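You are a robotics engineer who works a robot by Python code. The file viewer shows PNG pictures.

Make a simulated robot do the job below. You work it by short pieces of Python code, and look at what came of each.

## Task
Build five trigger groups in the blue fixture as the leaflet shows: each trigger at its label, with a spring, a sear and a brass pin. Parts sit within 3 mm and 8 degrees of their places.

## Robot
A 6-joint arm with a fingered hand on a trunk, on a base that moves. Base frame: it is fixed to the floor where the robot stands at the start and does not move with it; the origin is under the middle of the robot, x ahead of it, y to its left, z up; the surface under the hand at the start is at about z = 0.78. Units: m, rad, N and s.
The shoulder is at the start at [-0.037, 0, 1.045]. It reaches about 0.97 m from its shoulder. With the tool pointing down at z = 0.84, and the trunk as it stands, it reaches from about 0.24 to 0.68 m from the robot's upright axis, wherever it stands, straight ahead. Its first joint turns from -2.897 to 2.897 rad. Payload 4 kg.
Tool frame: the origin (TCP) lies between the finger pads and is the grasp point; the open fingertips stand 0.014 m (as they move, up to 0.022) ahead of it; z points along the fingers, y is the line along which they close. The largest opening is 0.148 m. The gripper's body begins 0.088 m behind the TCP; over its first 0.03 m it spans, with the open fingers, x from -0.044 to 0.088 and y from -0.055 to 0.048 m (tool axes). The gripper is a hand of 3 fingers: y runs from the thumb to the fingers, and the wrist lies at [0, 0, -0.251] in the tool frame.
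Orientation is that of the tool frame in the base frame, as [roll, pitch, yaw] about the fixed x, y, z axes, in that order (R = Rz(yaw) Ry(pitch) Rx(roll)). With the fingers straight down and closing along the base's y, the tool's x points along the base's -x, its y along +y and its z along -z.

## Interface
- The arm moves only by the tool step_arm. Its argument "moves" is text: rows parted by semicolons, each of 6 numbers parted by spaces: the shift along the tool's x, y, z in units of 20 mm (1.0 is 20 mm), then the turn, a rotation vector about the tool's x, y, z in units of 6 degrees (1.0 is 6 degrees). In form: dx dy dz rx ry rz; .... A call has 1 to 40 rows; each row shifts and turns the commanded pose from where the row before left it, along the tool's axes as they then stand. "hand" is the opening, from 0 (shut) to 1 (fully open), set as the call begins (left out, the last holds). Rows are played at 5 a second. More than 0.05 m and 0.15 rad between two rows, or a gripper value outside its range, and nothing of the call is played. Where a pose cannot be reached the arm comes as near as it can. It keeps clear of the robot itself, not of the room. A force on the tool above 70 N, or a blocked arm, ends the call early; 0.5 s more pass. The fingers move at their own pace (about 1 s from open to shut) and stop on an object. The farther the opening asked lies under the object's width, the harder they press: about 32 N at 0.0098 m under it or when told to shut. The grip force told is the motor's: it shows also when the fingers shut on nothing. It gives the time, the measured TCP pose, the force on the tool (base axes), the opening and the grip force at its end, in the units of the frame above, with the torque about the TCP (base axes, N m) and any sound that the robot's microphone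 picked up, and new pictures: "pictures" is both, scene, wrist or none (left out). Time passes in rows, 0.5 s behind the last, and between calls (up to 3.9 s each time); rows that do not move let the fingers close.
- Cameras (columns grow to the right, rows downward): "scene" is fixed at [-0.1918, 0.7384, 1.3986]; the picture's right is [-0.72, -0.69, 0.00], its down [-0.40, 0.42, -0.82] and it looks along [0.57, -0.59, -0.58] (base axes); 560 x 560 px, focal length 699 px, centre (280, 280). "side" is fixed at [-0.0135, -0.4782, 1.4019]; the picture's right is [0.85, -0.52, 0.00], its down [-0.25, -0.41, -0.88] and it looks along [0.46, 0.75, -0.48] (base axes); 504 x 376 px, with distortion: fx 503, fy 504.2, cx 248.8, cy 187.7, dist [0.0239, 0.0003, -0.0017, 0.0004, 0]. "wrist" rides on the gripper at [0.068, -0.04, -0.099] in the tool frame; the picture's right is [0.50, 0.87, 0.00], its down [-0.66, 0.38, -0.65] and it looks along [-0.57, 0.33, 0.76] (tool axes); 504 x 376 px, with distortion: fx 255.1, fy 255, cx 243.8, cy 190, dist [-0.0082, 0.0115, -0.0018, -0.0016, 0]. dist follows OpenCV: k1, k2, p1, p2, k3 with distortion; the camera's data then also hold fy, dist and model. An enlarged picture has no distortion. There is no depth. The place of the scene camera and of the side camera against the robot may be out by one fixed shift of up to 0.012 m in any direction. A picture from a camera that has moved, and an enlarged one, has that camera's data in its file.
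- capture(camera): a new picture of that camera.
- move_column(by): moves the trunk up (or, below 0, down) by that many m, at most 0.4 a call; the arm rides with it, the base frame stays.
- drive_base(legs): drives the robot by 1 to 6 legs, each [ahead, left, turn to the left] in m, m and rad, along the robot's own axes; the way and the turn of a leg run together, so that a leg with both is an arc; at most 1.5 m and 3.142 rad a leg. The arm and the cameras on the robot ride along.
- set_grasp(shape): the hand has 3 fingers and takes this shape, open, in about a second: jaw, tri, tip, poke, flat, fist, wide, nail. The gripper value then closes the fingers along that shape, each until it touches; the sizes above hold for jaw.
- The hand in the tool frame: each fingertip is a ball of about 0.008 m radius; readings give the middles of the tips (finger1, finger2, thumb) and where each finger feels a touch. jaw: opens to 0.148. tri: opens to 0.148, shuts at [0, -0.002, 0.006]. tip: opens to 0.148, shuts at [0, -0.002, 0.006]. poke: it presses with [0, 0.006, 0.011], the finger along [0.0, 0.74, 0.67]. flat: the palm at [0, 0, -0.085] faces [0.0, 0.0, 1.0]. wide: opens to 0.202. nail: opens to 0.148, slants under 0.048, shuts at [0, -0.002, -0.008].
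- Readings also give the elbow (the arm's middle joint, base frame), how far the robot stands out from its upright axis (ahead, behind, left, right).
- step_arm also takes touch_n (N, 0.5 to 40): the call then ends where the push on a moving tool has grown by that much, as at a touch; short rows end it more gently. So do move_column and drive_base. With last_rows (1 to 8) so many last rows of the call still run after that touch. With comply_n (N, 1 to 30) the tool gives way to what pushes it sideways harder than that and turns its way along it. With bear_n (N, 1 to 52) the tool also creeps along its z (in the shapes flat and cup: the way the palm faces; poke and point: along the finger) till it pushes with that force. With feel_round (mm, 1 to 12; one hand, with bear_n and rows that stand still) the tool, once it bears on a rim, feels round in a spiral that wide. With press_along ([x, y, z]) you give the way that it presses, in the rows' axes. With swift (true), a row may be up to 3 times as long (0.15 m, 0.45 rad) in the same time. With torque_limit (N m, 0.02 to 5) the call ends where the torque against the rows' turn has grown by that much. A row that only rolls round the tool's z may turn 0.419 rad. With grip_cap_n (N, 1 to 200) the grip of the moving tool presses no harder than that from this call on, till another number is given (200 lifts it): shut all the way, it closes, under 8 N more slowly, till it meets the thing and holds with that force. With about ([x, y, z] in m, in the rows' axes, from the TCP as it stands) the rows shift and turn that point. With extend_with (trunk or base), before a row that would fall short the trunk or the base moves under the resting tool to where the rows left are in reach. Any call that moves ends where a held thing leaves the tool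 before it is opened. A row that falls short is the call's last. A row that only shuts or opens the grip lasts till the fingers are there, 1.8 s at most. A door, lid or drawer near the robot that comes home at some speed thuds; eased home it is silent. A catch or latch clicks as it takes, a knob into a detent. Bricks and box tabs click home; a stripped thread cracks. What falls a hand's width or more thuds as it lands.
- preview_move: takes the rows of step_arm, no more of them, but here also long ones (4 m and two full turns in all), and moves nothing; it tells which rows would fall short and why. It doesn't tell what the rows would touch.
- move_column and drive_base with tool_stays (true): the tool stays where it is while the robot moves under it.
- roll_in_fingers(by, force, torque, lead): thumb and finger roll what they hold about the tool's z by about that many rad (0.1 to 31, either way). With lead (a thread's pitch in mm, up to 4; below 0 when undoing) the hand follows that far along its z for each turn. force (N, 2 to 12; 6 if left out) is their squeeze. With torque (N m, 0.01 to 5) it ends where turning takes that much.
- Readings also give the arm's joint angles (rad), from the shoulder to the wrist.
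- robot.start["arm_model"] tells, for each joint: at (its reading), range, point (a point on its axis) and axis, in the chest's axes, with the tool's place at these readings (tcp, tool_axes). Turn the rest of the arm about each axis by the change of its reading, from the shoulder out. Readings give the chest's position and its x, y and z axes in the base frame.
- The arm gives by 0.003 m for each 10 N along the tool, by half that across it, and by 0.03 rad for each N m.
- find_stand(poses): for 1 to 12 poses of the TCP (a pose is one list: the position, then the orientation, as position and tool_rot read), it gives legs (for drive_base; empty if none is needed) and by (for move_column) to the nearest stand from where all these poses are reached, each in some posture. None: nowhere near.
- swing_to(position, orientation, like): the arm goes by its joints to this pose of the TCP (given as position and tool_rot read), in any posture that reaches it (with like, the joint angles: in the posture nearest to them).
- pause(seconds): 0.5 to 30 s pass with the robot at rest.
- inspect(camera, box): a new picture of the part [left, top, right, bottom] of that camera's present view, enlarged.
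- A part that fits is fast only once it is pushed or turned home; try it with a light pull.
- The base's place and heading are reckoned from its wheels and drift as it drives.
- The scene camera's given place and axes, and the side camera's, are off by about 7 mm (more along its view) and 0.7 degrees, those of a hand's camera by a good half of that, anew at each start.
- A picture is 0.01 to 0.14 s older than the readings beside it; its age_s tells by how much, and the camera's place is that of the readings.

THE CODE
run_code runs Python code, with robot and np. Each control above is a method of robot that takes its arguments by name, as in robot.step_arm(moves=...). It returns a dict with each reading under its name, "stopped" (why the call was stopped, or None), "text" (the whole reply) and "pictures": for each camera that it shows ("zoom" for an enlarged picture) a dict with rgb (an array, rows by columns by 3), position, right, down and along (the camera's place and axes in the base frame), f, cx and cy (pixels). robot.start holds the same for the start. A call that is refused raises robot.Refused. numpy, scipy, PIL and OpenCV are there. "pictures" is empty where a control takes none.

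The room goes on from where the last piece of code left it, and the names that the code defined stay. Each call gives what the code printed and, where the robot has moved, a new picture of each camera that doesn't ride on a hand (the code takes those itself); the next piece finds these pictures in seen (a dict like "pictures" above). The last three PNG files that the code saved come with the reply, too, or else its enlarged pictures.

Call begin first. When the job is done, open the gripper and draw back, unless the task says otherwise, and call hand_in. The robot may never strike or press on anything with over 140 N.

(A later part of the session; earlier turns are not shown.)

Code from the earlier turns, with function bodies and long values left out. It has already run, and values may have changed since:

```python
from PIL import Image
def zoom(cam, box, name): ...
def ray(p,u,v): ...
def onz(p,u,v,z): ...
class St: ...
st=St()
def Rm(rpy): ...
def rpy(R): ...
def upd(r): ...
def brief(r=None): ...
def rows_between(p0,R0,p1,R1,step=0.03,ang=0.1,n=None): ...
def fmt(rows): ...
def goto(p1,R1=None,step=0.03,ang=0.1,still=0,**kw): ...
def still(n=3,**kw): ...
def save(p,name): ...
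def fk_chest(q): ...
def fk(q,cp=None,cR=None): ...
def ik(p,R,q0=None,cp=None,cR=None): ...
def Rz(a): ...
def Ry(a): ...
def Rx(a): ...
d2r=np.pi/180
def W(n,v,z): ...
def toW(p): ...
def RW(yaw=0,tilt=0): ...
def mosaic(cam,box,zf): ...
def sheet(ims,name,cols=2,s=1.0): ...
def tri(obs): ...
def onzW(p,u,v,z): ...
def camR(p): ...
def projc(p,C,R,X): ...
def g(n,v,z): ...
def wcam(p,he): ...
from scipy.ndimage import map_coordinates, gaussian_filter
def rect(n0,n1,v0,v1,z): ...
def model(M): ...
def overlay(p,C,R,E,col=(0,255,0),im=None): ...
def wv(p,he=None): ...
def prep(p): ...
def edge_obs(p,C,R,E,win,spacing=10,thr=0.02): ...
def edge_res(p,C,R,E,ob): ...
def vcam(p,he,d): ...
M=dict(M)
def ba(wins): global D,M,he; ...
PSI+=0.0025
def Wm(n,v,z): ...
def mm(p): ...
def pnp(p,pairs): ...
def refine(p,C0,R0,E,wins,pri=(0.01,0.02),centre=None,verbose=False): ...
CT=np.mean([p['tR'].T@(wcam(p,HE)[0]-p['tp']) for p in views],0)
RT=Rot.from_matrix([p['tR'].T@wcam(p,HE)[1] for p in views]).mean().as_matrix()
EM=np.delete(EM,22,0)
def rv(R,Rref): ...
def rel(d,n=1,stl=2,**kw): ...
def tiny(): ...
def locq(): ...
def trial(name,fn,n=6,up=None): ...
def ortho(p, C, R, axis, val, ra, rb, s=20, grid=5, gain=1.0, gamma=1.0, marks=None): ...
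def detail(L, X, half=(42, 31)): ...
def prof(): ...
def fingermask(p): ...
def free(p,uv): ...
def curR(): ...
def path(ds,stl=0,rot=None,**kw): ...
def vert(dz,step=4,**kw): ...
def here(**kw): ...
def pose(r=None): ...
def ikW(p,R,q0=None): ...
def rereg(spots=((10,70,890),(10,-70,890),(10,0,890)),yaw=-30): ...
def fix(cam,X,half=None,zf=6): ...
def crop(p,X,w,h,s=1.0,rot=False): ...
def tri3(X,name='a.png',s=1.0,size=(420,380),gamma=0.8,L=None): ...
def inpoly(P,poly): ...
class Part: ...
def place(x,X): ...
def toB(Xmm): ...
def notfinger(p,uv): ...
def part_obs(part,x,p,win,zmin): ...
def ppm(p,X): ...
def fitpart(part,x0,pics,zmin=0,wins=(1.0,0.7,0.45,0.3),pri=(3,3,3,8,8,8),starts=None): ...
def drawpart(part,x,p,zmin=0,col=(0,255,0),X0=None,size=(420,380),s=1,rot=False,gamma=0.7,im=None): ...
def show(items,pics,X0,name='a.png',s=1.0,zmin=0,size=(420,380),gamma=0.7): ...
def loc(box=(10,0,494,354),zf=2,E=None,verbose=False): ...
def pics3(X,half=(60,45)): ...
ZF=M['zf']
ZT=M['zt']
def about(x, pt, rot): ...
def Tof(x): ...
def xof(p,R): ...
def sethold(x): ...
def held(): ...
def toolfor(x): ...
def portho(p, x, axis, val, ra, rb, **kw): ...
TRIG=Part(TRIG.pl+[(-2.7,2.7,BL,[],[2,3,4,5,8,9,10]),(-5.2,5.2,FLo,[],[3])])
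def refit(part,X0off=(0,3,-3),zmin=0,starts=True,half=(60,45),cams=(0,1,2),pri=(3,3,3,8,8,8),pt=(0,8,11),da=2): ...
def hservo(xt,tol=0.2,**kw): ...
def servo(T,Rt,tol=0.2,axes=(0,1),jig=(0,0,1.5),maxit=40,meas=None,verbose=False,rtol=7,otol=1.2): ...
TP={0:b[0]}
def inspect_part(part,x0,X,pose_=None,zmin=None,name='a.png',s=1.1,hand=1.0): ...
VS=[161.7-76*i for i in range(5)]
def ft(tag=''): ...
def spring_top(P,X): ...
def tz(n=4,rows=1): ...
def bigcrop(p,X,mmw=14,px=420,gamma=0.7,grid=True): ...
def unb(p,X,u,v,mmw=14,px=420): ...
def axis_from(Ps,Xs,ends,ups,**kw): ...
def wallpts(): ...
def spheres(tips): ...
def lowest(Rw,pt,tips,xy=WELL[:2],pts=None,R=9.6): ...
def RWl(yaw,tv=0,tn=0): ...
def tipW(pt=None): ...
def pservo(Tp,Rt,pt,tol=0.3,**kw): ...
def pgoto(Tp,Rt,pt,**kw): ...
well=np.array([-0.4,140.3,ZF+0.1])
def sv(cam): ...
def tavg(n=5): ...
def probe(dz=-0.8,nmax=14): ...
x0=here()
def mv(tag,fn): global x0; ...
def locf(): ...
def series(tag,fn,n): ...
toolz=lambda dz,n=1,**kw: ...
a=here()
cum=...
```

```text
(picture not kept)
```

```python
def sweep(steps,**kw):
    a=here();cum=np.zeros(3);last=np.zeros(3);r0=st.L['vR'];lr=np.zeros(3)
    for i,d in enumerate(steps):
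        path([d],**kw);cum+=d;st.dexp=np.zeros(3);x=locf()-a;rr=rv(st.L['vR'],r0)
        if np.linalg.norm(x-last)>0.15: print(i,'cmd',cum.round(2),'pos',x.round(2),'jump',(x-last).round(2),'rot',(rr-lr).round(1))
        last=x;lr=rr
sweep([(0.15,0,0)]*24+[(-0.15,0,0)]*24)
print();sweep([(0,0.15,0)]*24+[(0,-0.15,0)]*24)
tiny()
```

```text
1 cmd [0.3 0.  0. ] pos [ 0.88  0.46 -0.11] jump [ 0.95  0.44 -0.05] rot [ 0.1 -0.3 -0. ]
3 cmd [0.6 0.  0. ] pos [ 1.27 -0.42 -0.12] jump [ 0.49 -0.92  0.01] rot [-0.  -0.1  0.1]
7 cmd [1.2 0.  0. ] pos [ 1.25 -0.43  0.91] jump [-0.    0.    1.07] rot [-0.  -0.1  0.1]
14 cmd [2.25 0.   0.  ] pos [ 2.13 -0.    0.83] jump [ 0.87  0.42 -0.06] rot [-0.1  0.2 -0.1]
17 cmd [2.7 0.  0. ] pos [ 2.2   0.03 -0.18] jump [ 0.05 -0.   -1.06] rot [ 0. -0.  0.]
19 cmd [3. 0. 0.] pos [ 2.1  -0.01  0.91] jump [-0.05 -0.01  1.08] rot [ 0.  -0.  -0.1]
22 cmd [3.45 0.   0.  ] pos [2.94 0.42 0.73] jump [ 0.79  0.41 -0.11] rot [-0.1  0.1 -0. ]
25 cmd [3.3 0.  0. ] pos [2.25 0.05 0.88] jump [-0.78 -0.42  0.06] rot [ 0.1 -0.1  0.1]
31 cmd [2.4 0.  0. ] pos [ 2.17 -0.02 -0.2 ] jump [ 0.02 -0.02 -1.03] rot [ 0. -0.  0.]
32 cmd [2.25 0.   0.  ] pos [ 1.28 -0.42 -0.26] jump [-0.89 -0.4  -0.05] rot [ 0.  -0.   0.1]
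33 cmd [2.1 0.  0. ] pos [ 1.87 -0.18 -0.24] jump [0.59 0.24 0.02] rot [-0.1  0.2  0. ]
34 cmd [1.95 0.   0.  ] pos [ 1.84 -0.35 -0.11] jump [-0.03 -0.17  0.13] rot [ 0.  -0.1 -0.1]
36 cmd [1.65 0.   0.  ] pos [ 1.78 -0.36  0.96] jump [-0.02 -0.    1.07] rot [-0.   0.  -0.1]
38 cmd [1.35 0.   0.  ] pos [1.48 0.32 0.1 ] jump [-0.36  0.66 -0.85] rot [-0.   0.1  0.1]
39 cmd [1.2 0.  0. ] pos [1.62 0.1  0.4 ] jump [ 0.13 -0.22  0.3 ] rot [ 0.  -0.1 -0. ]
40 cmd [1.05 0.   0.  ] pos [ 0.74 -0.35  0.45] jump [-0.88 -0.45  0.05] rot [ 0.1 -0.1  0.1]
44 cmd [0.45 0.   0.  ] pos [-0.17 -0.76  0.36] jump [-0.93 -0.41 -0.05] rot [0. 0. 0.]

1 cmd [0.  0.3 0. ] pos [ 0.45 -0.01 -0.13] jump [ 0.48  0.   -0.11] rot [-0.1 -0.1 -0.1]
13 cmd [0.  2.1 0. ] pos [-0.11 -0.   -0.06] jump [-0.46  0.   -0.03] rot [-0.   0.1 -0. ]
16 cmd [0.   2.55 0.  ] pos [ 0.86 -0.    0.01] jump [ 0.94 -0.    0.02] rot [-0.1  0.  -0. ]
17 cmd [0.  2.7 0. ] pos [-0.08 -0.   -0.09] jump [-0.94  0.   -0.1 ] rot [0. 0. 0.]
20 cmd [0.   3.15 0.  ] pos [ 0.88 -0.   -0.02] jump [ 0.93 -0.    0.  ] rot [-0.  0. -0.]
22 cmd [0.   3.45 0.  ] pos [-0.08 -0.   -0.13] jump [-0.92  0.   -0.06] rot [ 0. -0. -0.]
25 cmd [0.  3.3 0. ] pos [-0.51 -0.   -0.13] jump [-0.47 -0.   -0.05] rot [-0.1  0.1  0. ]
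32 cmd [0.   2.25 0.  ] pos [-0.   -0.   -0.07] jump [0.47 0.   0.01] rot [ 0.1 -0.  -0. ]
40 cmd [0.   1.05 0.  ] pos [ 0.44 -0.   -0.06] jump [ 0.48 -0.    0.06] rot [0.  0.  0.2]
44 cmd [0.   0.45 0.  ] pos [-0.49  0.87 -0.13] jump [-0.95  0.87 -0.06] rot [0.1 0.  0. ]
at 637 s; pictures: scene, side, t.png
```

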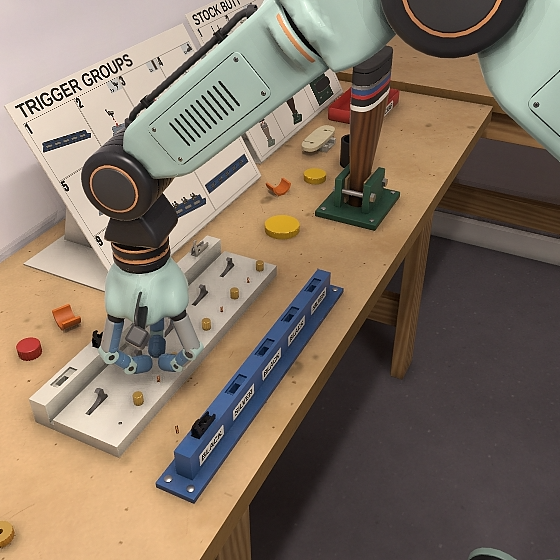

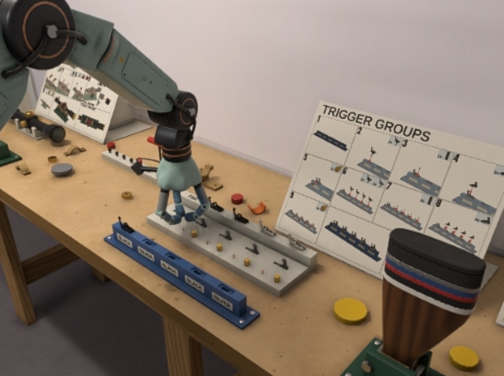

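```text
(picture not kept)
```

```python
LB=Rz(26*d2r)
def setrot(Rt,tol=5.5):
    for i in range(3):
        er=-rv(st.vR,Rt)
        if np.abs(er).max()<tol: return
        path([(0,0,0)],rot=er);here()
def lservo(T,Rt=None,pt=None,axes=(0,1,2),quiet=False):
    T=np.array(T,float)
    def meas():
        x=here();return x if pt is None else tipW(pt)
    x=meas()
    if Rt is not None: setrot(Rt);x=mm(st.L['vp']) if pt is None else tipW(pt)
    if np.linalg.norm(T-x)>2.5:
        n=int(np.ceil(np.linalg.norm(T-x)/5));path([(T-x)/n]*n);x=meas()
    m=np.zeros(3);m[list(axes)]=1
    # aim = x0 + u + cum (grid axes); narrow u down by two probes
    x0=x.copy();lo=-0.5*np.ones(3);hi=0.5*np.ones(3);cum=np.zeros(3);k=np.round(LB.T@(T-x0));side=np.where(LB.T@(T-x0)-k>=0,1,-1);side[2]=1
    for it in range(2):
        mid=(lo+hi)/2;c=np.where(m>0,k+0.5*side-mid,k);path([LB@(c-cum)]);cum=c;x=meas()
        up=(LB.T@(x-x0))>(k+0.5*side)
        lo=np.where(up,mid,lo);hi=np.where(up,hi,mid)
    c=np.where(m>0,k-(lo+hi)/2,k);path([LB@(c-cum)]);x=meas()
    for it in range(2):
        k2=np.round(LB.T@(T-x)*0.9)
        if not k2.any(): break
        path([LB@k2]);x=meas()
    if not quiet: print('lservo err',(T-x).round(2),'' if Rt is None else rv(st.vR,Rt).round(1))
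    return x
x=lservo((101,VS[1],820),RW(-90))
for dz in (-2,-2,-2,6,-3,3,-6):
    vert(dz,step=1);print(here().round(2))
tiny()
```

```text
lservo err [-0.64  0.82 -0.06] [ 0.3 -4.7 -0.4]
[101.17  85.52 817.86]
[100.72  85.71 815.33]
[100.88  84.95 813.74]
[100.57  84.82 818.86]
[100.26  85.67 816.27]
[101.08  85.72 819.9 ]
[101.18  85.1  813.25]
at 647 s; pictures: scene, side, t.png
```

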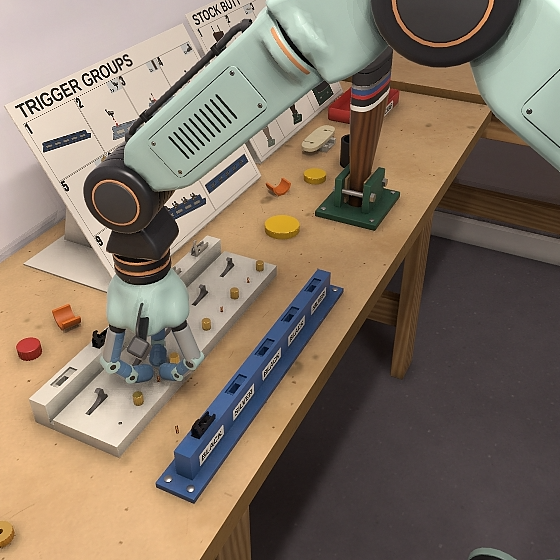

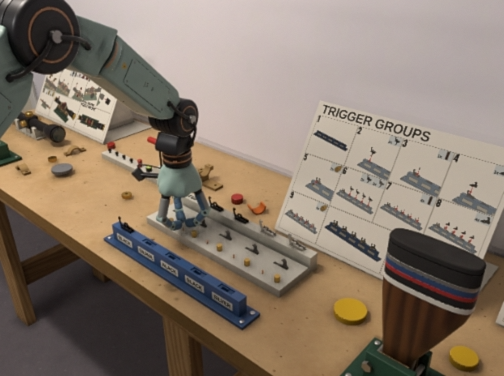

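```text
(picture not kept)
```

```python
_path=path
def path(ds,stl=0,rot=None,**kw):
    if 'comply_n' not in kw and 'bear_n' not in kw: kw['comply_n']=25
    if kw.get('comply_n',1) is None: kw.pop('comply_n')
    return _path(ds,stl,rot,**kw)
for rep in range(2):
    x=lservo((101+0.4*rep,VS[1],820),RW(-90))
    for dz in (-2,-2,6,-3,-3):
        vert(dz,step=1);print(here().round(2))
    still(2);print('still',here().round(2));vert(4);print(here().round(2))
tiny()
```

```text
lservo err [ 0.54 -0.34 -0.24] [ 0.2 -2.9 -0.4]
[100.52  85.97 818.93]
[100.54  85.95 816.83]
[100.49  85.89 821.82]
[100.38  85.85 820.03]
[100.36  85.79 816.38]
still [100.36  85.78 816.39]
[100.25  85.75 819.87]
lservo err [-0.24  0.41  0.03] [ 0.3 -3.  -0.2]
[101.67  85.26 818.47]
[101.71  85.3  816.48]
[101.67  85.24 821.88]
[101.69  85.16 818.82]
[101.66  85.16 816.68]
still [101.62  85.14 816.43]
[101.51  85.1  819.96]
at 663 s; pictures: scene, side, t.png
```

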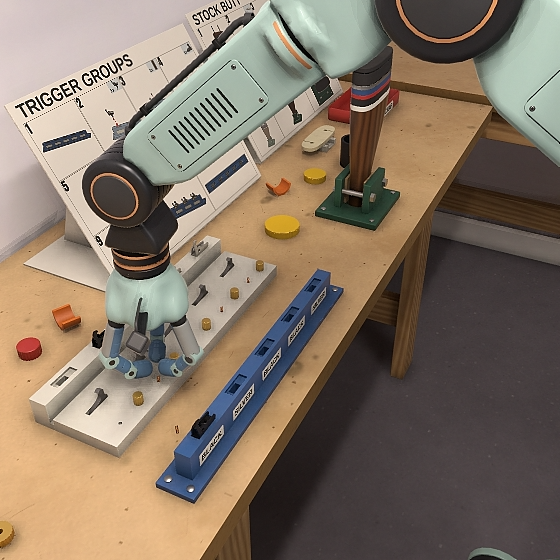

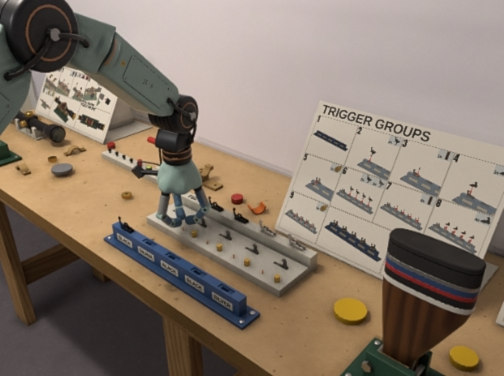

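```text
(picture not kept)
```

```python
def fine(T,Rt=None,pt=None,tol=0.25,ax=(0,1),jig=(0,0,1.5),maxit=40,verbose=False,wt=(1,1,1)):
    T=np.array(T,float);ax=list(ax);jig=np.array(jig,float);wt=np.array(wt,float)
    def meas():
        x=here();return x if pt is None else tipW(pt)
    x=meas()
    if Rt is not None: setrot(Rt);x=mm(st.L['vp']) if pt is None else tipW(pt)
    for it in range(maxit):
        e=T-x;t=tol*(1+it/40)
        if np.linalg.norm(e)>2.5:
            n=int(np.ceil(np.linalg.norm(e)/5));path([e/n]*n,comply_n=None);x=meas();continue
        res=e-LB@np.round(LB.T@e)
        if verbose: print(it,e.round(2),res.round(2))
        if np.linalg.norm((res*wt)[ax])<t:
            x=lservo(T,None,pt,quiet=True)
            if np.linalg.norm(((T-x)*wt)[ax])<t+0.05: break
        else:
            path([jig+0.5*e,-jig],comply_n=None);x=meas()
    else: print('fine: not converged')
    print('fine',it,'err',(T-x).round(2),'' if Rt is None else rv(st.vR,Rt).round(1));return x
x=fine((101,VS[1],808),RW(-90),verbose=True)
vert(802.6-x[2],step=1.5);x=here();print(x)
tri3((101,VS[1],801),s=1.5)
```

```text
1 [0.85 0.1  0.7 ] [-0.05 -0.34 -0.3 ]
2 [-0.21 -0.3  -0.89] [-0.21 -0.3   0.11]
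3 [-0.21 -1.16  0.05] [0.25 0.17 0.05]
4 [-0.32 -0.24 -0.77] [-0.32 -0.24  0.23]
5 [ 0.16 -0.34  0.24] [ 0.16 -0.34  0.24]
6 [-0.45  1.33  0.43] [-0.01  0.43  0.43]
7 [-1.04 -0.81  0.32] [-0.14 -0.37  0.32]
8 [ 0.7   0.08 -0.37] [-0.2  -0.36 -0.37]
9 [ 0.2   0.77 -0.31] [-0.26 -0.56 -0.31]
10 [ 0.43 -0.49  0.12] [-0.    0.41  0.12]
11 [ 0.46 -0.5   0.06] [0.02 0.4  0.06]
12 [-0.49 -0.77  0.18] [ 0.41 -0.33  0.18]
13 [-0.2   1.36 -0.74] [0.24 0.46 0.26]
14 [0.28 0.45 0.36] [0.28 0.45 0.36]
15 [0.22 0.47 0.88] [ 0.22  0.47 -0.12]
16 [0.17 0.47 0.26] [0.17 0.47 0.26]
17 [ 0.49 -0.41  0.24] [0.05 0.49 0.24]
18 [-0.44 -0.35 -0.15] [ 0.46  0.09 -0.15]
19 [-0.22 -1.14  0.64] [ 0.24  0.2  -0.36]
fine 19 err [-0.26 -0.16 -0.24] [ 0.3 -3.  -0.3]
[101.21334857  85.8381649  802.9277196 ]
at 678 s; pictures: scene, side, a.png
```

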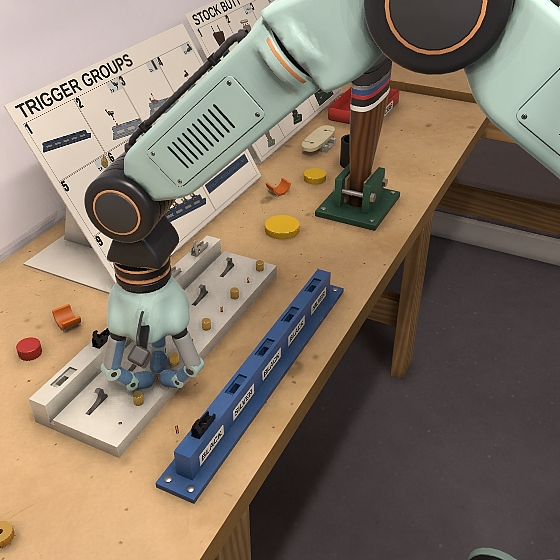

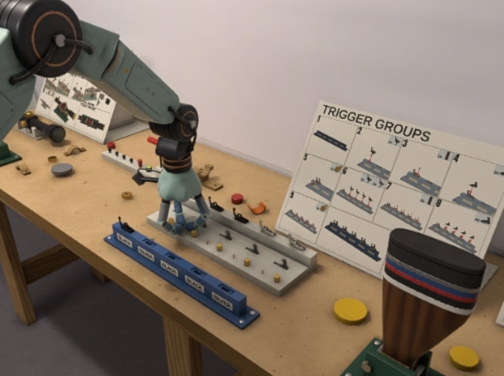

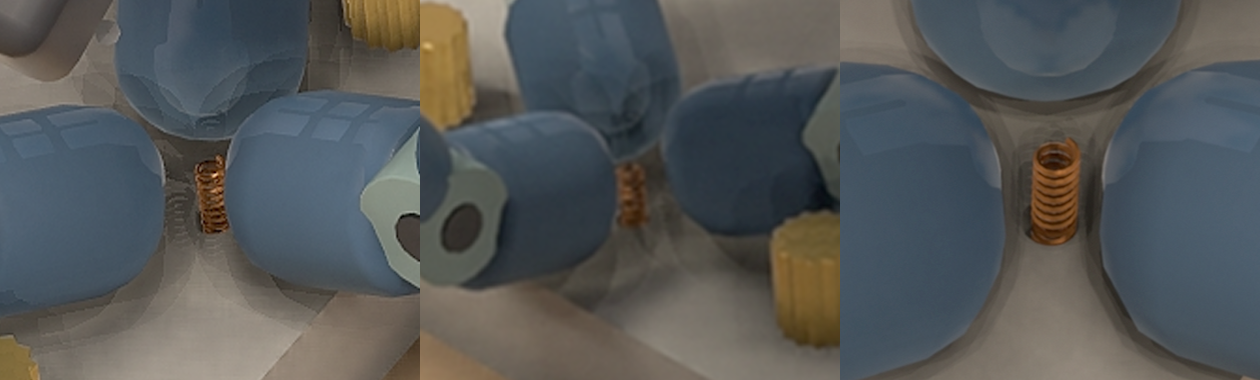

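```python
_still=still
def still(n=3,**kw):
    if 'comply_n' not in kw and 'bear_n' not in kw: kw['comply_n']=25
    return _still(n,**kw)
def look2(X,name='a.png',mmw=20,extra=None):
    Ps=[fix('scene',X),fix('side',X)];st.Ps=Ps;st.Xs=X
    ims=[bigcrop(p,X,mmw,grid=False) for p in Ps]
    if name: sheet(ims,name,2)
    return ims
still(6,hand=0.0,grip_cap_n=4);tavg(3);print(here())
i1=look2((101,VS[1],799),None)
vert(2,step=0.5);tavg(3);print(here())
i2=look2((101,VS[1],799),None)
sheet(i1+i2,'a.png',4,0.8)
```

```text
tips r [7.2 8.  6.3] z [-7.8 -7.9 -8. ] w 0.0 gf 3.9 F [-0.2 -0.2  1.7] touch [[0.5, 1.0, -1.9], [-2.1, 0.9, -0.7], [0.0, -1.0, -0.9]]
[101.10743992  86.68002145 803.37171938]
tips r [7.2 6.8 6.3] z [-7.8 -8.7 -8. ] w 0.0 gf 3.8 F [0.1 0.1 0.2] touch [[1.7, 0.9, -1.1], [-2.2, 0.8, -0.8], [0.1, -0.9, -1.1]]
[101.09074501  85.8096841  804.37224765]
at 683 s; pictures: scene, side, a.png
```

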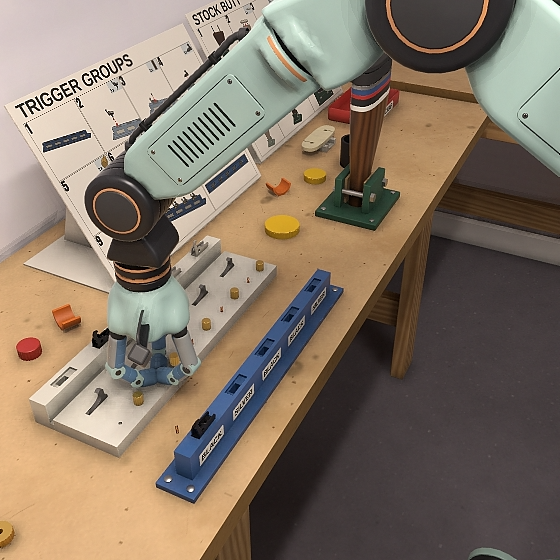

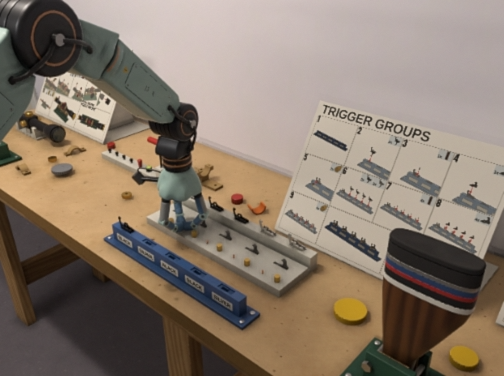

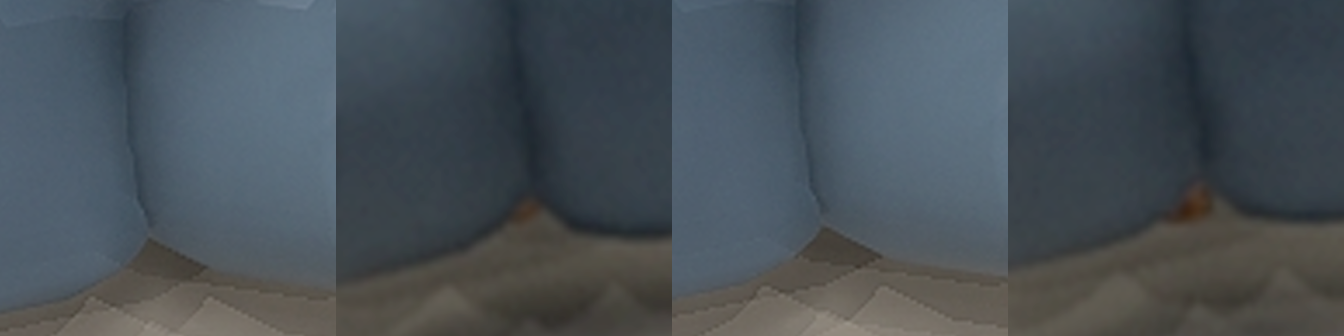

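```python
vert(1.5,step=0.5);tavg(3);print(here())
upd(robot.pause(seconds=5));tavg(3)
r=vert(4,step=0.5);print(r['stopped']);tavg(3);x=here();print(x)
look2((101,VS[1],x[2]-7))
```

```text
tips r [7.2 6.8 6.3] z [-7.8 -8.7 -8. ] w 0.0 gf 3.9 F [-0.2  0.1 -0.2] touch [[2.1, 1.2, -1.3], [-1.9, 0.8, -1.0], [-0.1, -0.8, -1.3]]
[101.02283158  86.62377347 805.43957124]
tips r [7.2 6.8 6.3] z [-7.8 -8.7 -8. ] w 0.0 gf 3.7 F [ 0.2  0.3 -0.4] touch [[1.8, 1.0, -0.8], [-1.8, 1.0, -0.8], [0.2, -1.1, -1.0]]
None
tips r [7.2 6.8 6.3] z [-7.8 -8.7 -8. ] w 0.0 gf 4.2 F [0.  0.3 0.2] touch [[2.4, 1.2, -0.9], [-1.9, 0.6, -1.1], [-0.1, -0.9, -0.9]]
[101.0895116   85.79177553 809.63002085]
at 695 s; pictures: scene, side, a.png
```

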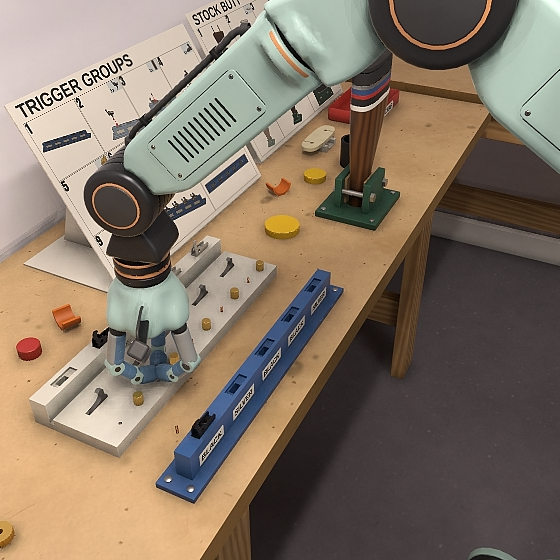

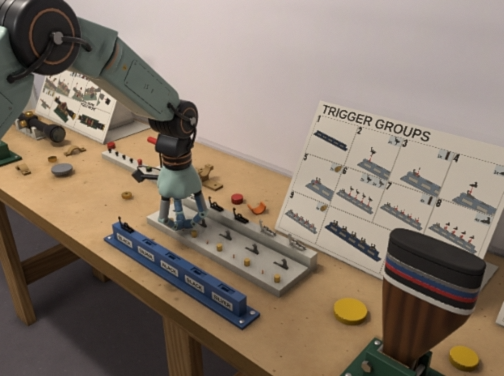

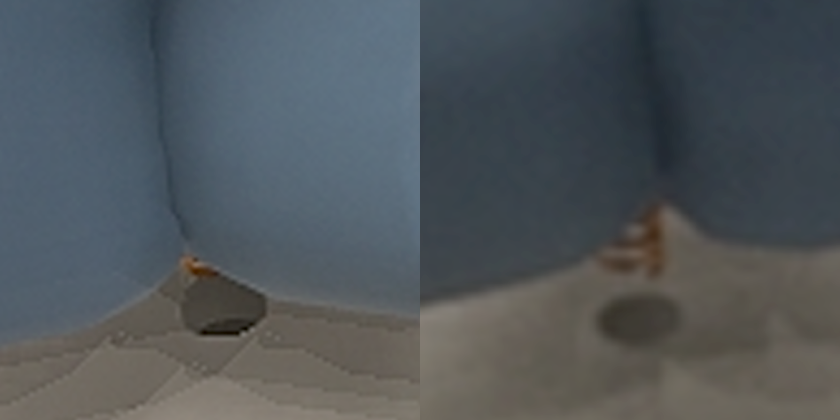

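```python
def edge_strength(p,ob):
    G=prep(p);a=ob[:,2:4]+ob[:,4:6];b_=ob[:,2:4]-ob[:,4:6]
    f=lambda Q:np.stack([map_coordinates(G[...,c],[Q[:,1],Q[:,0]],order=1,mode='nearest') for c in range(3)],-1)
    return np.linalg.norm(f(a)-f(b_),axis=1)/np.sqrt(3)
def loc(box=(10,0,494,354),zf=2,E=None,verbose=False):
    p=mosaic('wrist',box,zf);tp,tR=pose();p['mask']=fingermask(p);E=EM if E is None else E;best=None;alls=[]
    for k,(dn,dv) in enumerate([(0,0),(0,1.2),(0,-1.2),(1.5,0),(-1.5,0),(0,2.4),(0,-2.4)]):
        t0=tp+Rz(PSI)@np.array([dn,dv,0])*1e-3
        C,R,info=refine(p,t0+tR@CT,tR@RT,E,[6,4,3,2],pri=(0.0012,0.002),centre=t0)
        ob=edge_obs(p,C,R,E,2);rr=edge_res(p,C,R,E,ob);cnt=np.bincount(ob[:,0].astype(int))[ob[:,0].astype(int)]
        info['score']=float((np.exp(-0.5*(rr/0.4)**2)*np.minimum(edge_strength(p,ob),0.6)**0.7/np.sqrt(cnt)).sum())
        alls.append(np.r_[mm(C-R@RT.T@CT),info['score']])
        if best is None or info['score']>best[2]['score']: best=(C,R,info)
    C,R,info=best
    if verbose: print(info);print(np.array(alls).round(2))
    p['C'],p['R']=C,R;p['vR']=R@RT.T;p['vp']=C-p['vR']@CT;p['info']=info
    return p
here(verbose=True)
vert(30,step=3);ft()
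goto(Wm(101,VS[1],845),RW(-90,-25),ang=0.04,step=0.008);ft();x=here();print(x,st.L['info']['n'])
Xs=mm(st.L['vp']+st.L['vR']@np.array([0,0,0.007]));Ps=[fix('scene',Xs),fix('side',Xs)]
sheet([bigcrop(p,Xs) for p in Ps],'a.png',2)
```

```text
{'n': 84, 'med': 0.18151925082376658, 'inl': 0.9642857142857143, 'x': array([-0.81,  1.34,  0.78, -0.62, -0.41,  1.68]), 'sd': array([0.11, 0.15, 0.2 , 0.98, 1.87, 1.08]), 'score': 11.983325573570758}
[[101.09  85.79 809.63  11.97]
 [101.09  85.81 809.63  11.89]
 [101.09  85.77 809.63  11.98]
 [103.07  86.06 807.94   5.16]
 [101.07  85.79 809.64  11.85]
 [101.03  87.54 809.75   9.75]
 [101.09  83.45 809.62   7.94]]
 r [7.2 6.8 6.3] z [-7.8 -8.7 -8. ] w 0.0 gf 3.9 F [0.1, 1.4, -0.5] touch [[2.1, 0.9, -1.4], [-2.3, 1.6, -0.6], None]
 r [7.2 6.8 6.3] z [-7.8 -8.7 -8. ] w 0.0 gf 3.8 F [-0.5, -0.8, 0.2] touch [[1.6, 1.4, -1.7], [-2.1, 1.4, -0.8], [-0.3, -2.1, -2.5]]
[ 99.70935446  85.74546787 847.33978629] 145
at 700 s; pictures: scene, side, a.png
```

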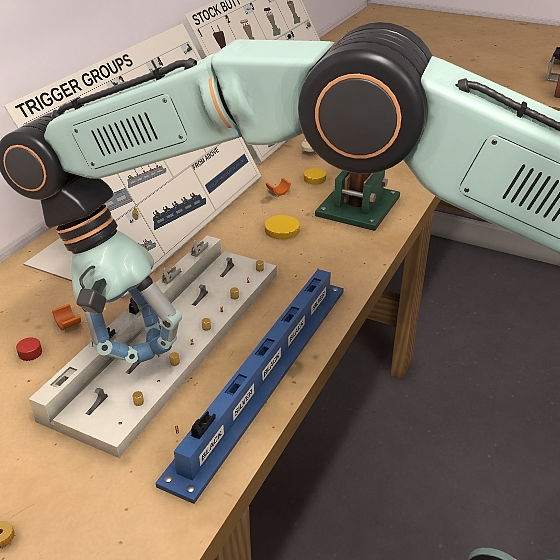

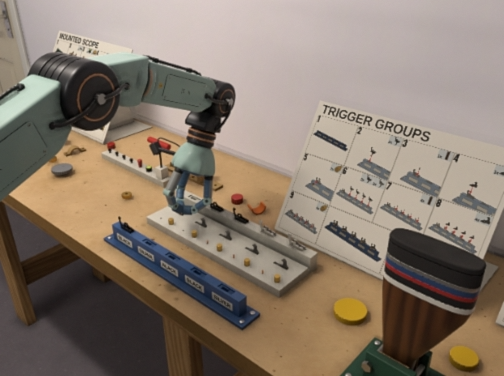

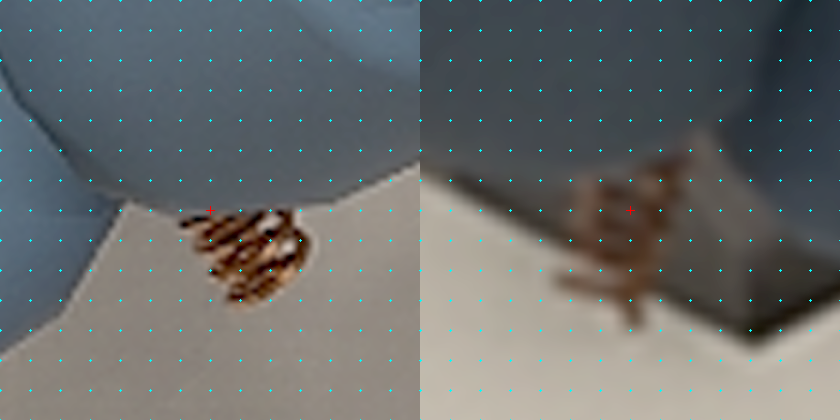

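```python
sb,sd=axis_from(Ps,Xs,[(268,272),(180,292)],[(228,205),(218,175)])
tavg(5)
tiny()
```

```text
end [-0.3  -0.67  9.78] dir [ 0.009 -0.055  0.998] deg [ 0.5 -3.2] gap 0.01 at z=8.5 [-0.31 -0.6   8.5 ]
tips r [7.2 6.8 6.3] z [-7.8 -8.7 -8. ] w 0.0 gf 3.8 F [-0.   0.1 -0. ] touch [[1.9, 0.8, -1.7], [-2.1, 0.9, -0.9], [0.4, -1.8, -2.1]]
at 702 s; pictures: scene, side, t.png
```

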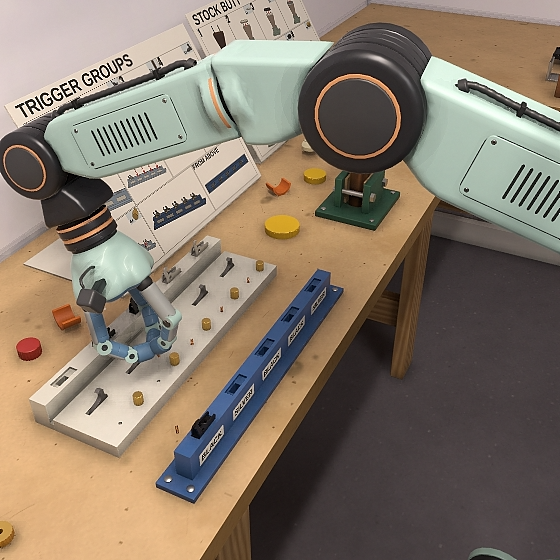

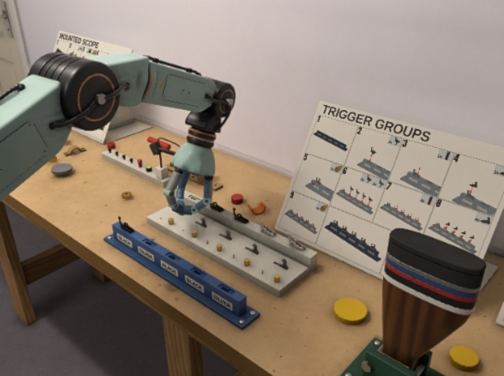

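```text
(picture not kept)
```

```python
def chk(r):
    if r['stopped'] and 'left the tool' in r['stopped']: raise RuntimeError('dropped')
    return r
Rt=Rz(PSI)@RWl(0,0,4)
chk(goto(Wm(90,VS[1]+10,868),RW(-45,0),ang=0.05,step=0.006));ft()
chk(pgoto(well+[0,0,34],Rt,sb,ang=0.05,step=0.006));ft()
chk(vert(-22,step=2));here();print(tipW()-well)
x=fine(well+[0,0,9.5],Rt,sb,tol=0.35);tavg(3)
look2(well+[0,0,8],mmw=24)
```

```text
r [7.2 6.8 6.3] z [-7.8 -8.7 -8. ] w 0.0 gf 4.3 F [0.0, 0.0, -0.2] touch [[2.2, 0.6, -2.5], [-2.6, 1.0, -1.9], [0.2, -1.9, -2.1]]
 r [7.2 6.8 6.3] z [-7.8 -8.7 -8. ] w 0.0 gf 3.7 F [-0.8, 1.1, 0.2] touch [[2.1, 1.4, -2.4], [-2.6, 1.1, -1.3], [-0.4, -2.7, -2.9]]
[-0.73290518  0.44361242 14.10485627]
fine 6 err [ 0.   -0.35 -0.46] [-1.8 -3.9 -0.8]
tips r [7.2 6.8 6.3] z [-7.8 -8.7 -8. ] w 0.0 gf 4.6 F [0.3 0.  0.1] touch [[2.0, 0.8, -2.1], [-2.0, 1.2, -2.2], [-0.1, -1.9, -2.1]]
at 721 s; pictures: scene, side, a.png
```

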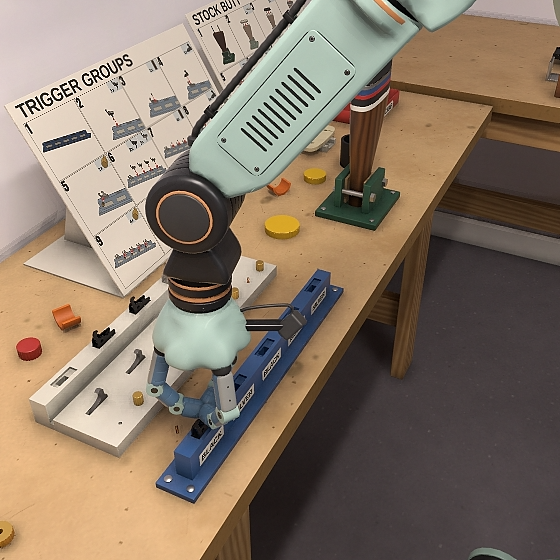

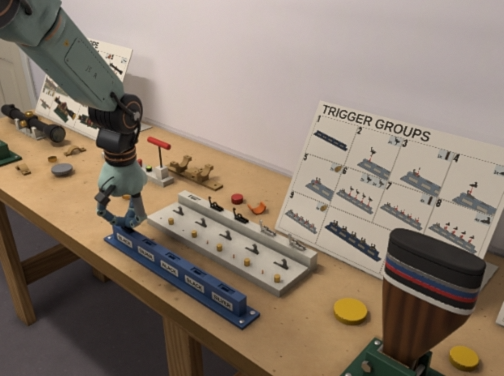

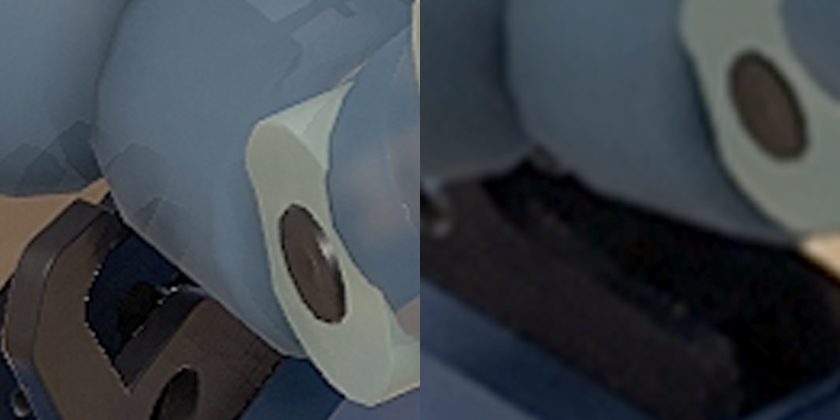

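```python
for i in range(8):
    r=vert(-1,touch_n=3);x=here();print((tipW()-well).round(2),r['stopped'],end=' ');tavg(2)
    if x[2]-ZF<11.6 or r['stopped']: break
```

```text
[-0.01  0.43  9.04] None tips r [7.2 6.8 6.3] z [-7.8 -8.7 -8. ] w 0.0 gf 3.9 F [-0.1 -0.2  0.6] touch [[2.0, 1.4, -2.2], [-2.2, 1.2, -1.6], [-0.1, -1.8, -1.7]]
[0.1  0.43 7.86] None tips r [7.2 6.8 6.3] z [-7.8 -8.7 -8. ] w 0.0 gf 4.3 F [-0.3 -0.8  0.1] touch [[2.2, 0.6, -1.6], [-1.8, 0.8, -2.4], [-0.2, -2.2, -2.0]]
[0.14 0.42 6.81] None tips r [7.2 6.8 6.3] z [-7.8 -8.7 -8. ] w 0.0 gf 3.6 F [-0.4 -0.1  0.1] touch [[2.0, 1.1, -2.0], [-1.8, 1.0, -2.2], [0.2, -1.6, -2.8]]
[0.13 0.43 5.84] None tips r [7.2 6.8 6.3] z [-7.8 -8.7 -8. ] w 0.0 gf 4.5 F [0.5 0.6 0.4] touch [[1.8, 1.1, -2.0], [-2.1, 1.0, -2.0], [-0.2, -1.9, -2.2]]
[0.09 0.45 4.87] None tips r [7.2 6.8 6.3] z [-7.8 -8.7 -8. ] w 0.0 gf 4.3 F [-0.6 -0.3 -0.2] touch [[1.8, 1.1, -2.4], [-2.0, 0.7, -2.0], [0.5, -1.5, -1.8]]
[0.04 0.47 3.94] None tips r [7.2 6.8 6.3] z [-7.8 -8.7 -8. ] w 0.0 gf 3.6 F [-0.3 -0.2  0. ] touch [[1.8, 1.4, -2.0], [-2.3, 0.8, -2.2], [0.9, -2.2, -2.0]]
[0.07 0.42 2.96] None tips r [7.2 6.8 6.3] z [-7.8 -8.7 -8. ] w 0.0 gf 4.6 F [-0.  -0.3 -0.1] touch [[1.8, 1.2, -2.0], [-2.6, 1.0, -1.8], [-0.1, -2.0, -1.8]]
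[0.12 0.4  1.82] None tips r [7.2 6.8 6.3] z [-7.8 -8.7 -8. ] w 0.0 gf 4.3 F [ 0.5 -0.3 -0.4] touch [[2.6, 0.9, -2.0], [-1.9, 0.8, -2.2], [0.6, -2.0, -2.0]]
at 731 s; pictures: scene, side, 3151_zoom.png, 3152_zoom.png, 3153_zoom.png
```

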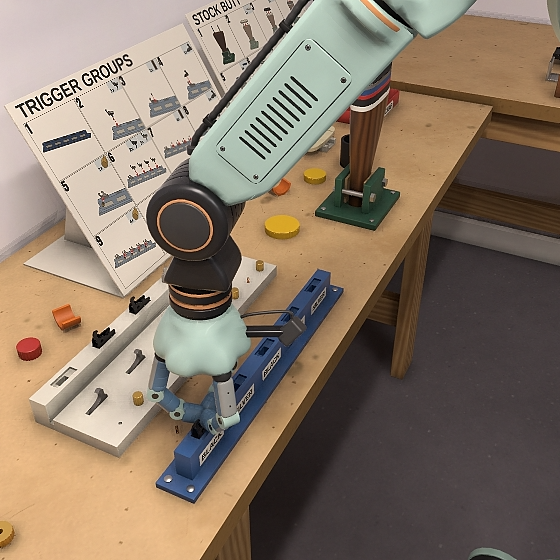

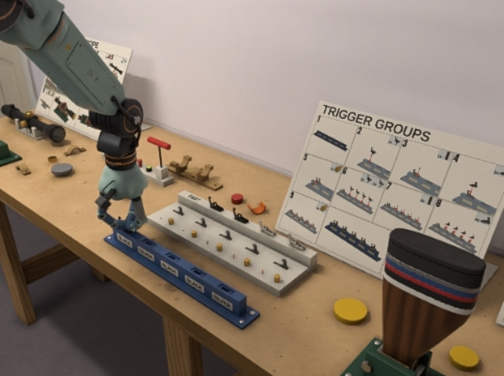

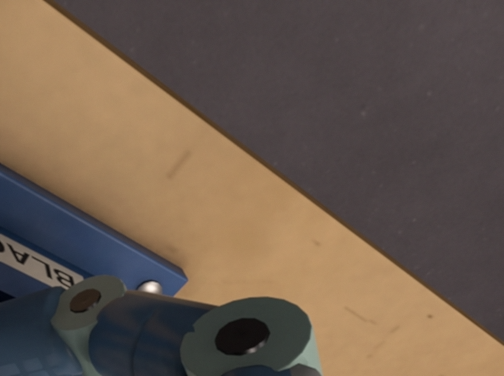

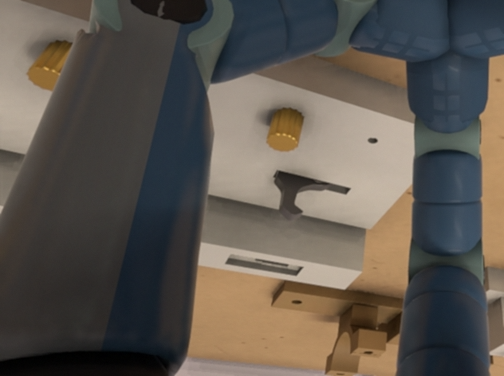

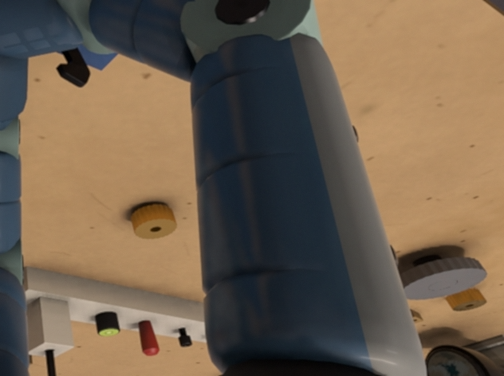

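```python
still(4,hand=0.04);ft();vert(3,step=1);ft();vert(35,step=4);ft()
goto(Wm(0,144,885),RW(-30),ang=0.1);upd(robot.set_grasp(shape='tip'))
TP[0]=inspect_part(TRIG,TP[0],(0,143,ZF+6),((-15,144,880),RW(-30,0)),s=1.3)
```

```text
r [11.3  9.9 10.7] z [-7.4 -8.2 -7.8] w 0.0047 gf 0.1 F [-0.1, 0.2, -1.0] touch None
 r [11.3  9.9 10.7] z [-7.4 -8.2 -7.8] w 0.0047 gf 0.1 F [0.4, 0.4, -0.3] touch None
 r [11.3  9.9 10.7] z [-7.4 -8.2 -7.8] w 0.0047 gf 0.1 F [0.4, 0.3, -0.3] touch None
[ -0.44 143.59 822.59  -0.24   0.58   0.16] 300 [98, 51, 332]
at 739 s; pictures: scene, side, a.png
```

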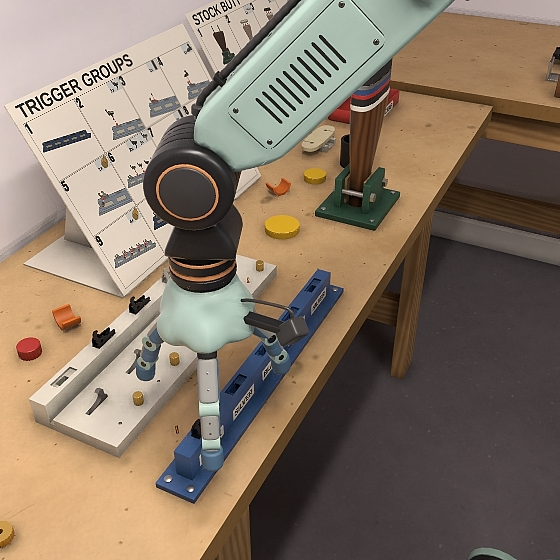

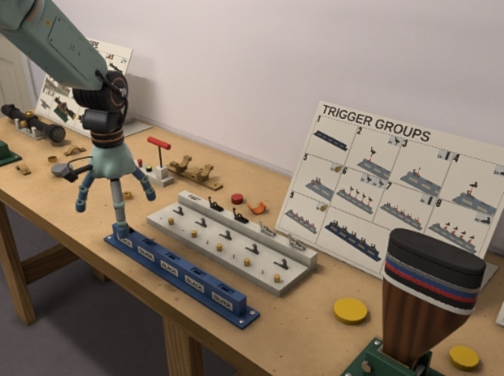

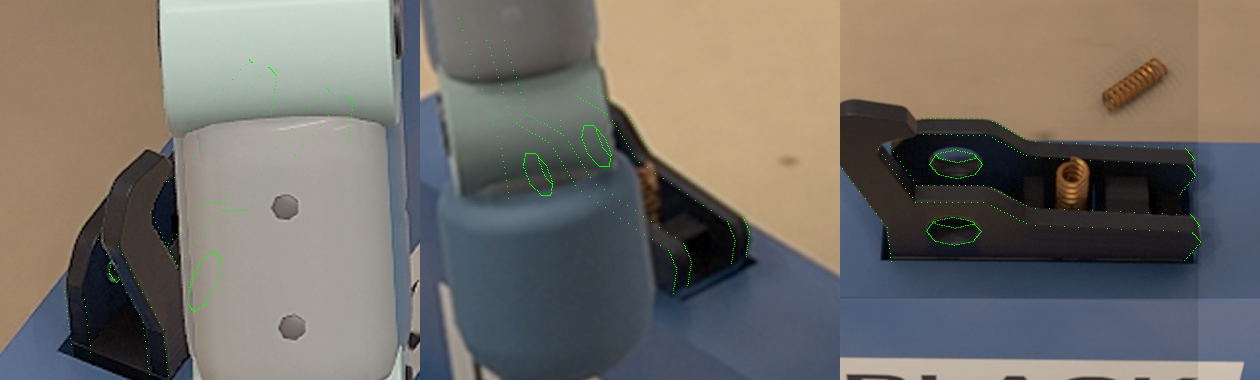

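```python
Image.fromarray(ortho(st.P[2],st.P[2]['C'],st.P[2]['R'],'n',-0.4,(130,152),(824,838),s=20,gamma=0.7)).save('b.png')
SO=[(-4.3,18.45),(-8.15,21.25),(-12.5,18.75),(-13.7,16.25),(-14.15,9.75),(-15,8.05),(-18.5,5.7),(-18.6,2.6),(-10,-1),(0,-4.5),(14,-5),(6.4,1.55),(3.35,3.65),(-2.2,4.45),(-6.4,6.65),(-8.15,8.45),(-8.6,15.45),(-8.3,16.25)]
SEAR=Part([(-2.7,2.7,SO,[(0,0,2.8)],[0,1,2,3,4,5,6,11,12,13,14,15,17])])
VSE=[151.6-76*i for i in range(5)];NS=M['ns']
goto(Wm(100,140,880),RW(0),ang=0.12,hand=0.11);goto(Wm(NS,VSE[0]-12.5,850),RW(0));here()
P3=pics3((NS,VSE[0]-8,805));b=fitpart(SEAR,(NS,VSE[0],794.35,0,0,0),P3,ZT+0.3);print(b)
show([(SEAR,b[0])],P3,(NS,VSE[0]-6,804),zmin=ZT,s=1.2)
```

```text
(array([143.09575327, 151.80362715, 794.56389833,  -0.13283649,  -0.03349142,   0.22348951]), np.float64(158.16607751358498), [83, 68, 114])
at 742 s; pictures: scene, side, b.png, a.png
```

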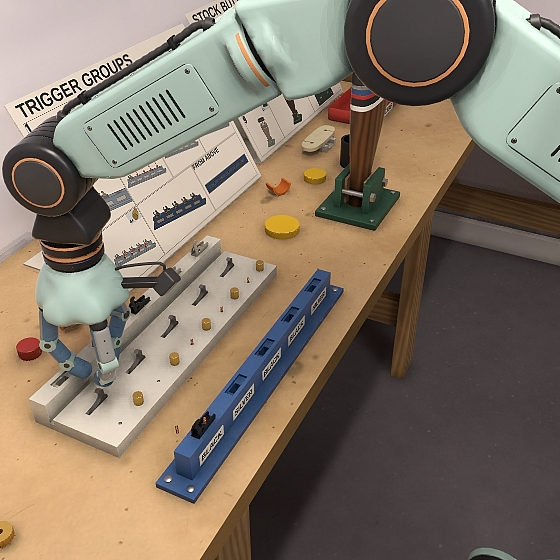

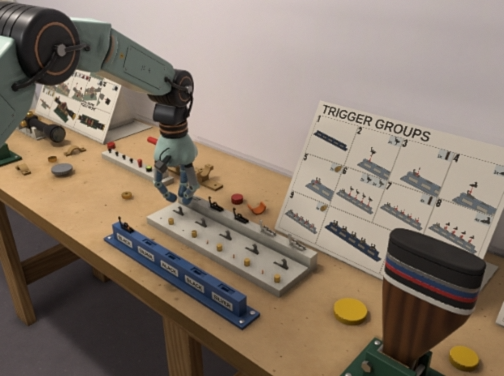

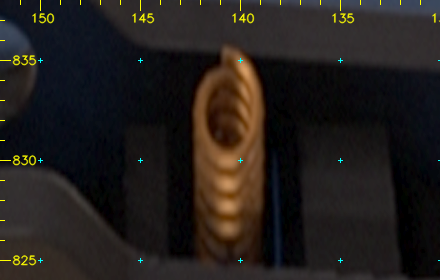

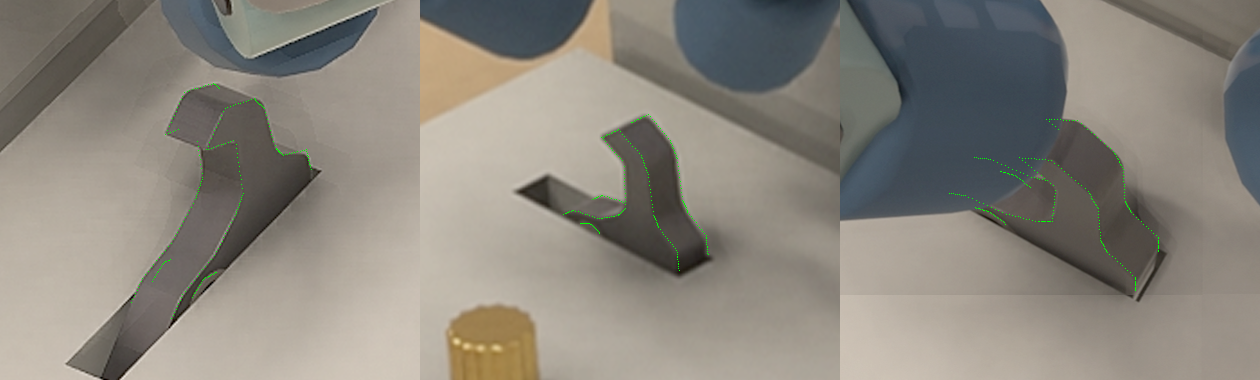

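```python
xs0=b[0].copy()
x=fine((NS,xs0[1]-12.5,832),RW(0),tol=0.35)
r=vert(816.0-x[2],step=1.5,touch_n=3);x=here();print(x,r['stopped']);ft()
still(8,hand=0.0,grip_cap_n=3);tavg(3);x=here();print(x)
sethold(xs0);xp=refit(SEAR,(0,-8,10),zmin=ZT+0.3,pt=(0,-11,14))
r=vert(6,step=1,touch_n=4);tavg(3)
xp=refit(SEAR,(0,-6,6),zmin=ZT+0.3,pt=(0,-11,14),da=3)
show([(SEAR,xp)],st.P,xp[:3]+[0,-5,6],zmin=ZT,s=1.1)
```

```text
fine 1 err [-0.26 -0.21  0.55] [-1.2  2.1  3.6]
[143.348873   139.38234902 815.98115581] None
 r [16.  16.  15.6] z [5.9 5.7 5.4] w 0.015 gf 0.0 F [0.1, -0.2, 0.7] touch None
tips r [10.4  9.9  8.1] z [6.5 6.6 5.9] w 0.0028 gf 3.1 F [ 0.2  0.2 -0.1] touch [[2.6, 2.7, 6.0], [-3.1, 3.4, 6.0], [0.4, -1.8, 6.1]]
[143.27619191 139.40022902 816.16945081]
tcp [143.27 139.4  816.17] pred [143.09 151.8  794.57  -0.13  -0.03   0.22] fit [143.67 152.89 794.94   2.61  -3.78   1.05] 30 [41, 3, 7]
tips r [10.4  9.9  8.1] z [6.5 6.6 5.9] w 0.0028 gf 3.2 F [-0.5 -0.1 -0.1] touch [[3.2, 3.1, 5.7], [-3.1, 3.0, 6.0], [-0.2, -2.2, 6.0]]
tcp [143.11 139.34 822.  ] pred [143.5  152.83 800.77   2.63  -3.78   1.05] fit [144.55 153.01 800.66   2.86 -11.51   5.93] 32 [54, 3, 4]
at 755 s; pictures: scene, side, a.png
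```

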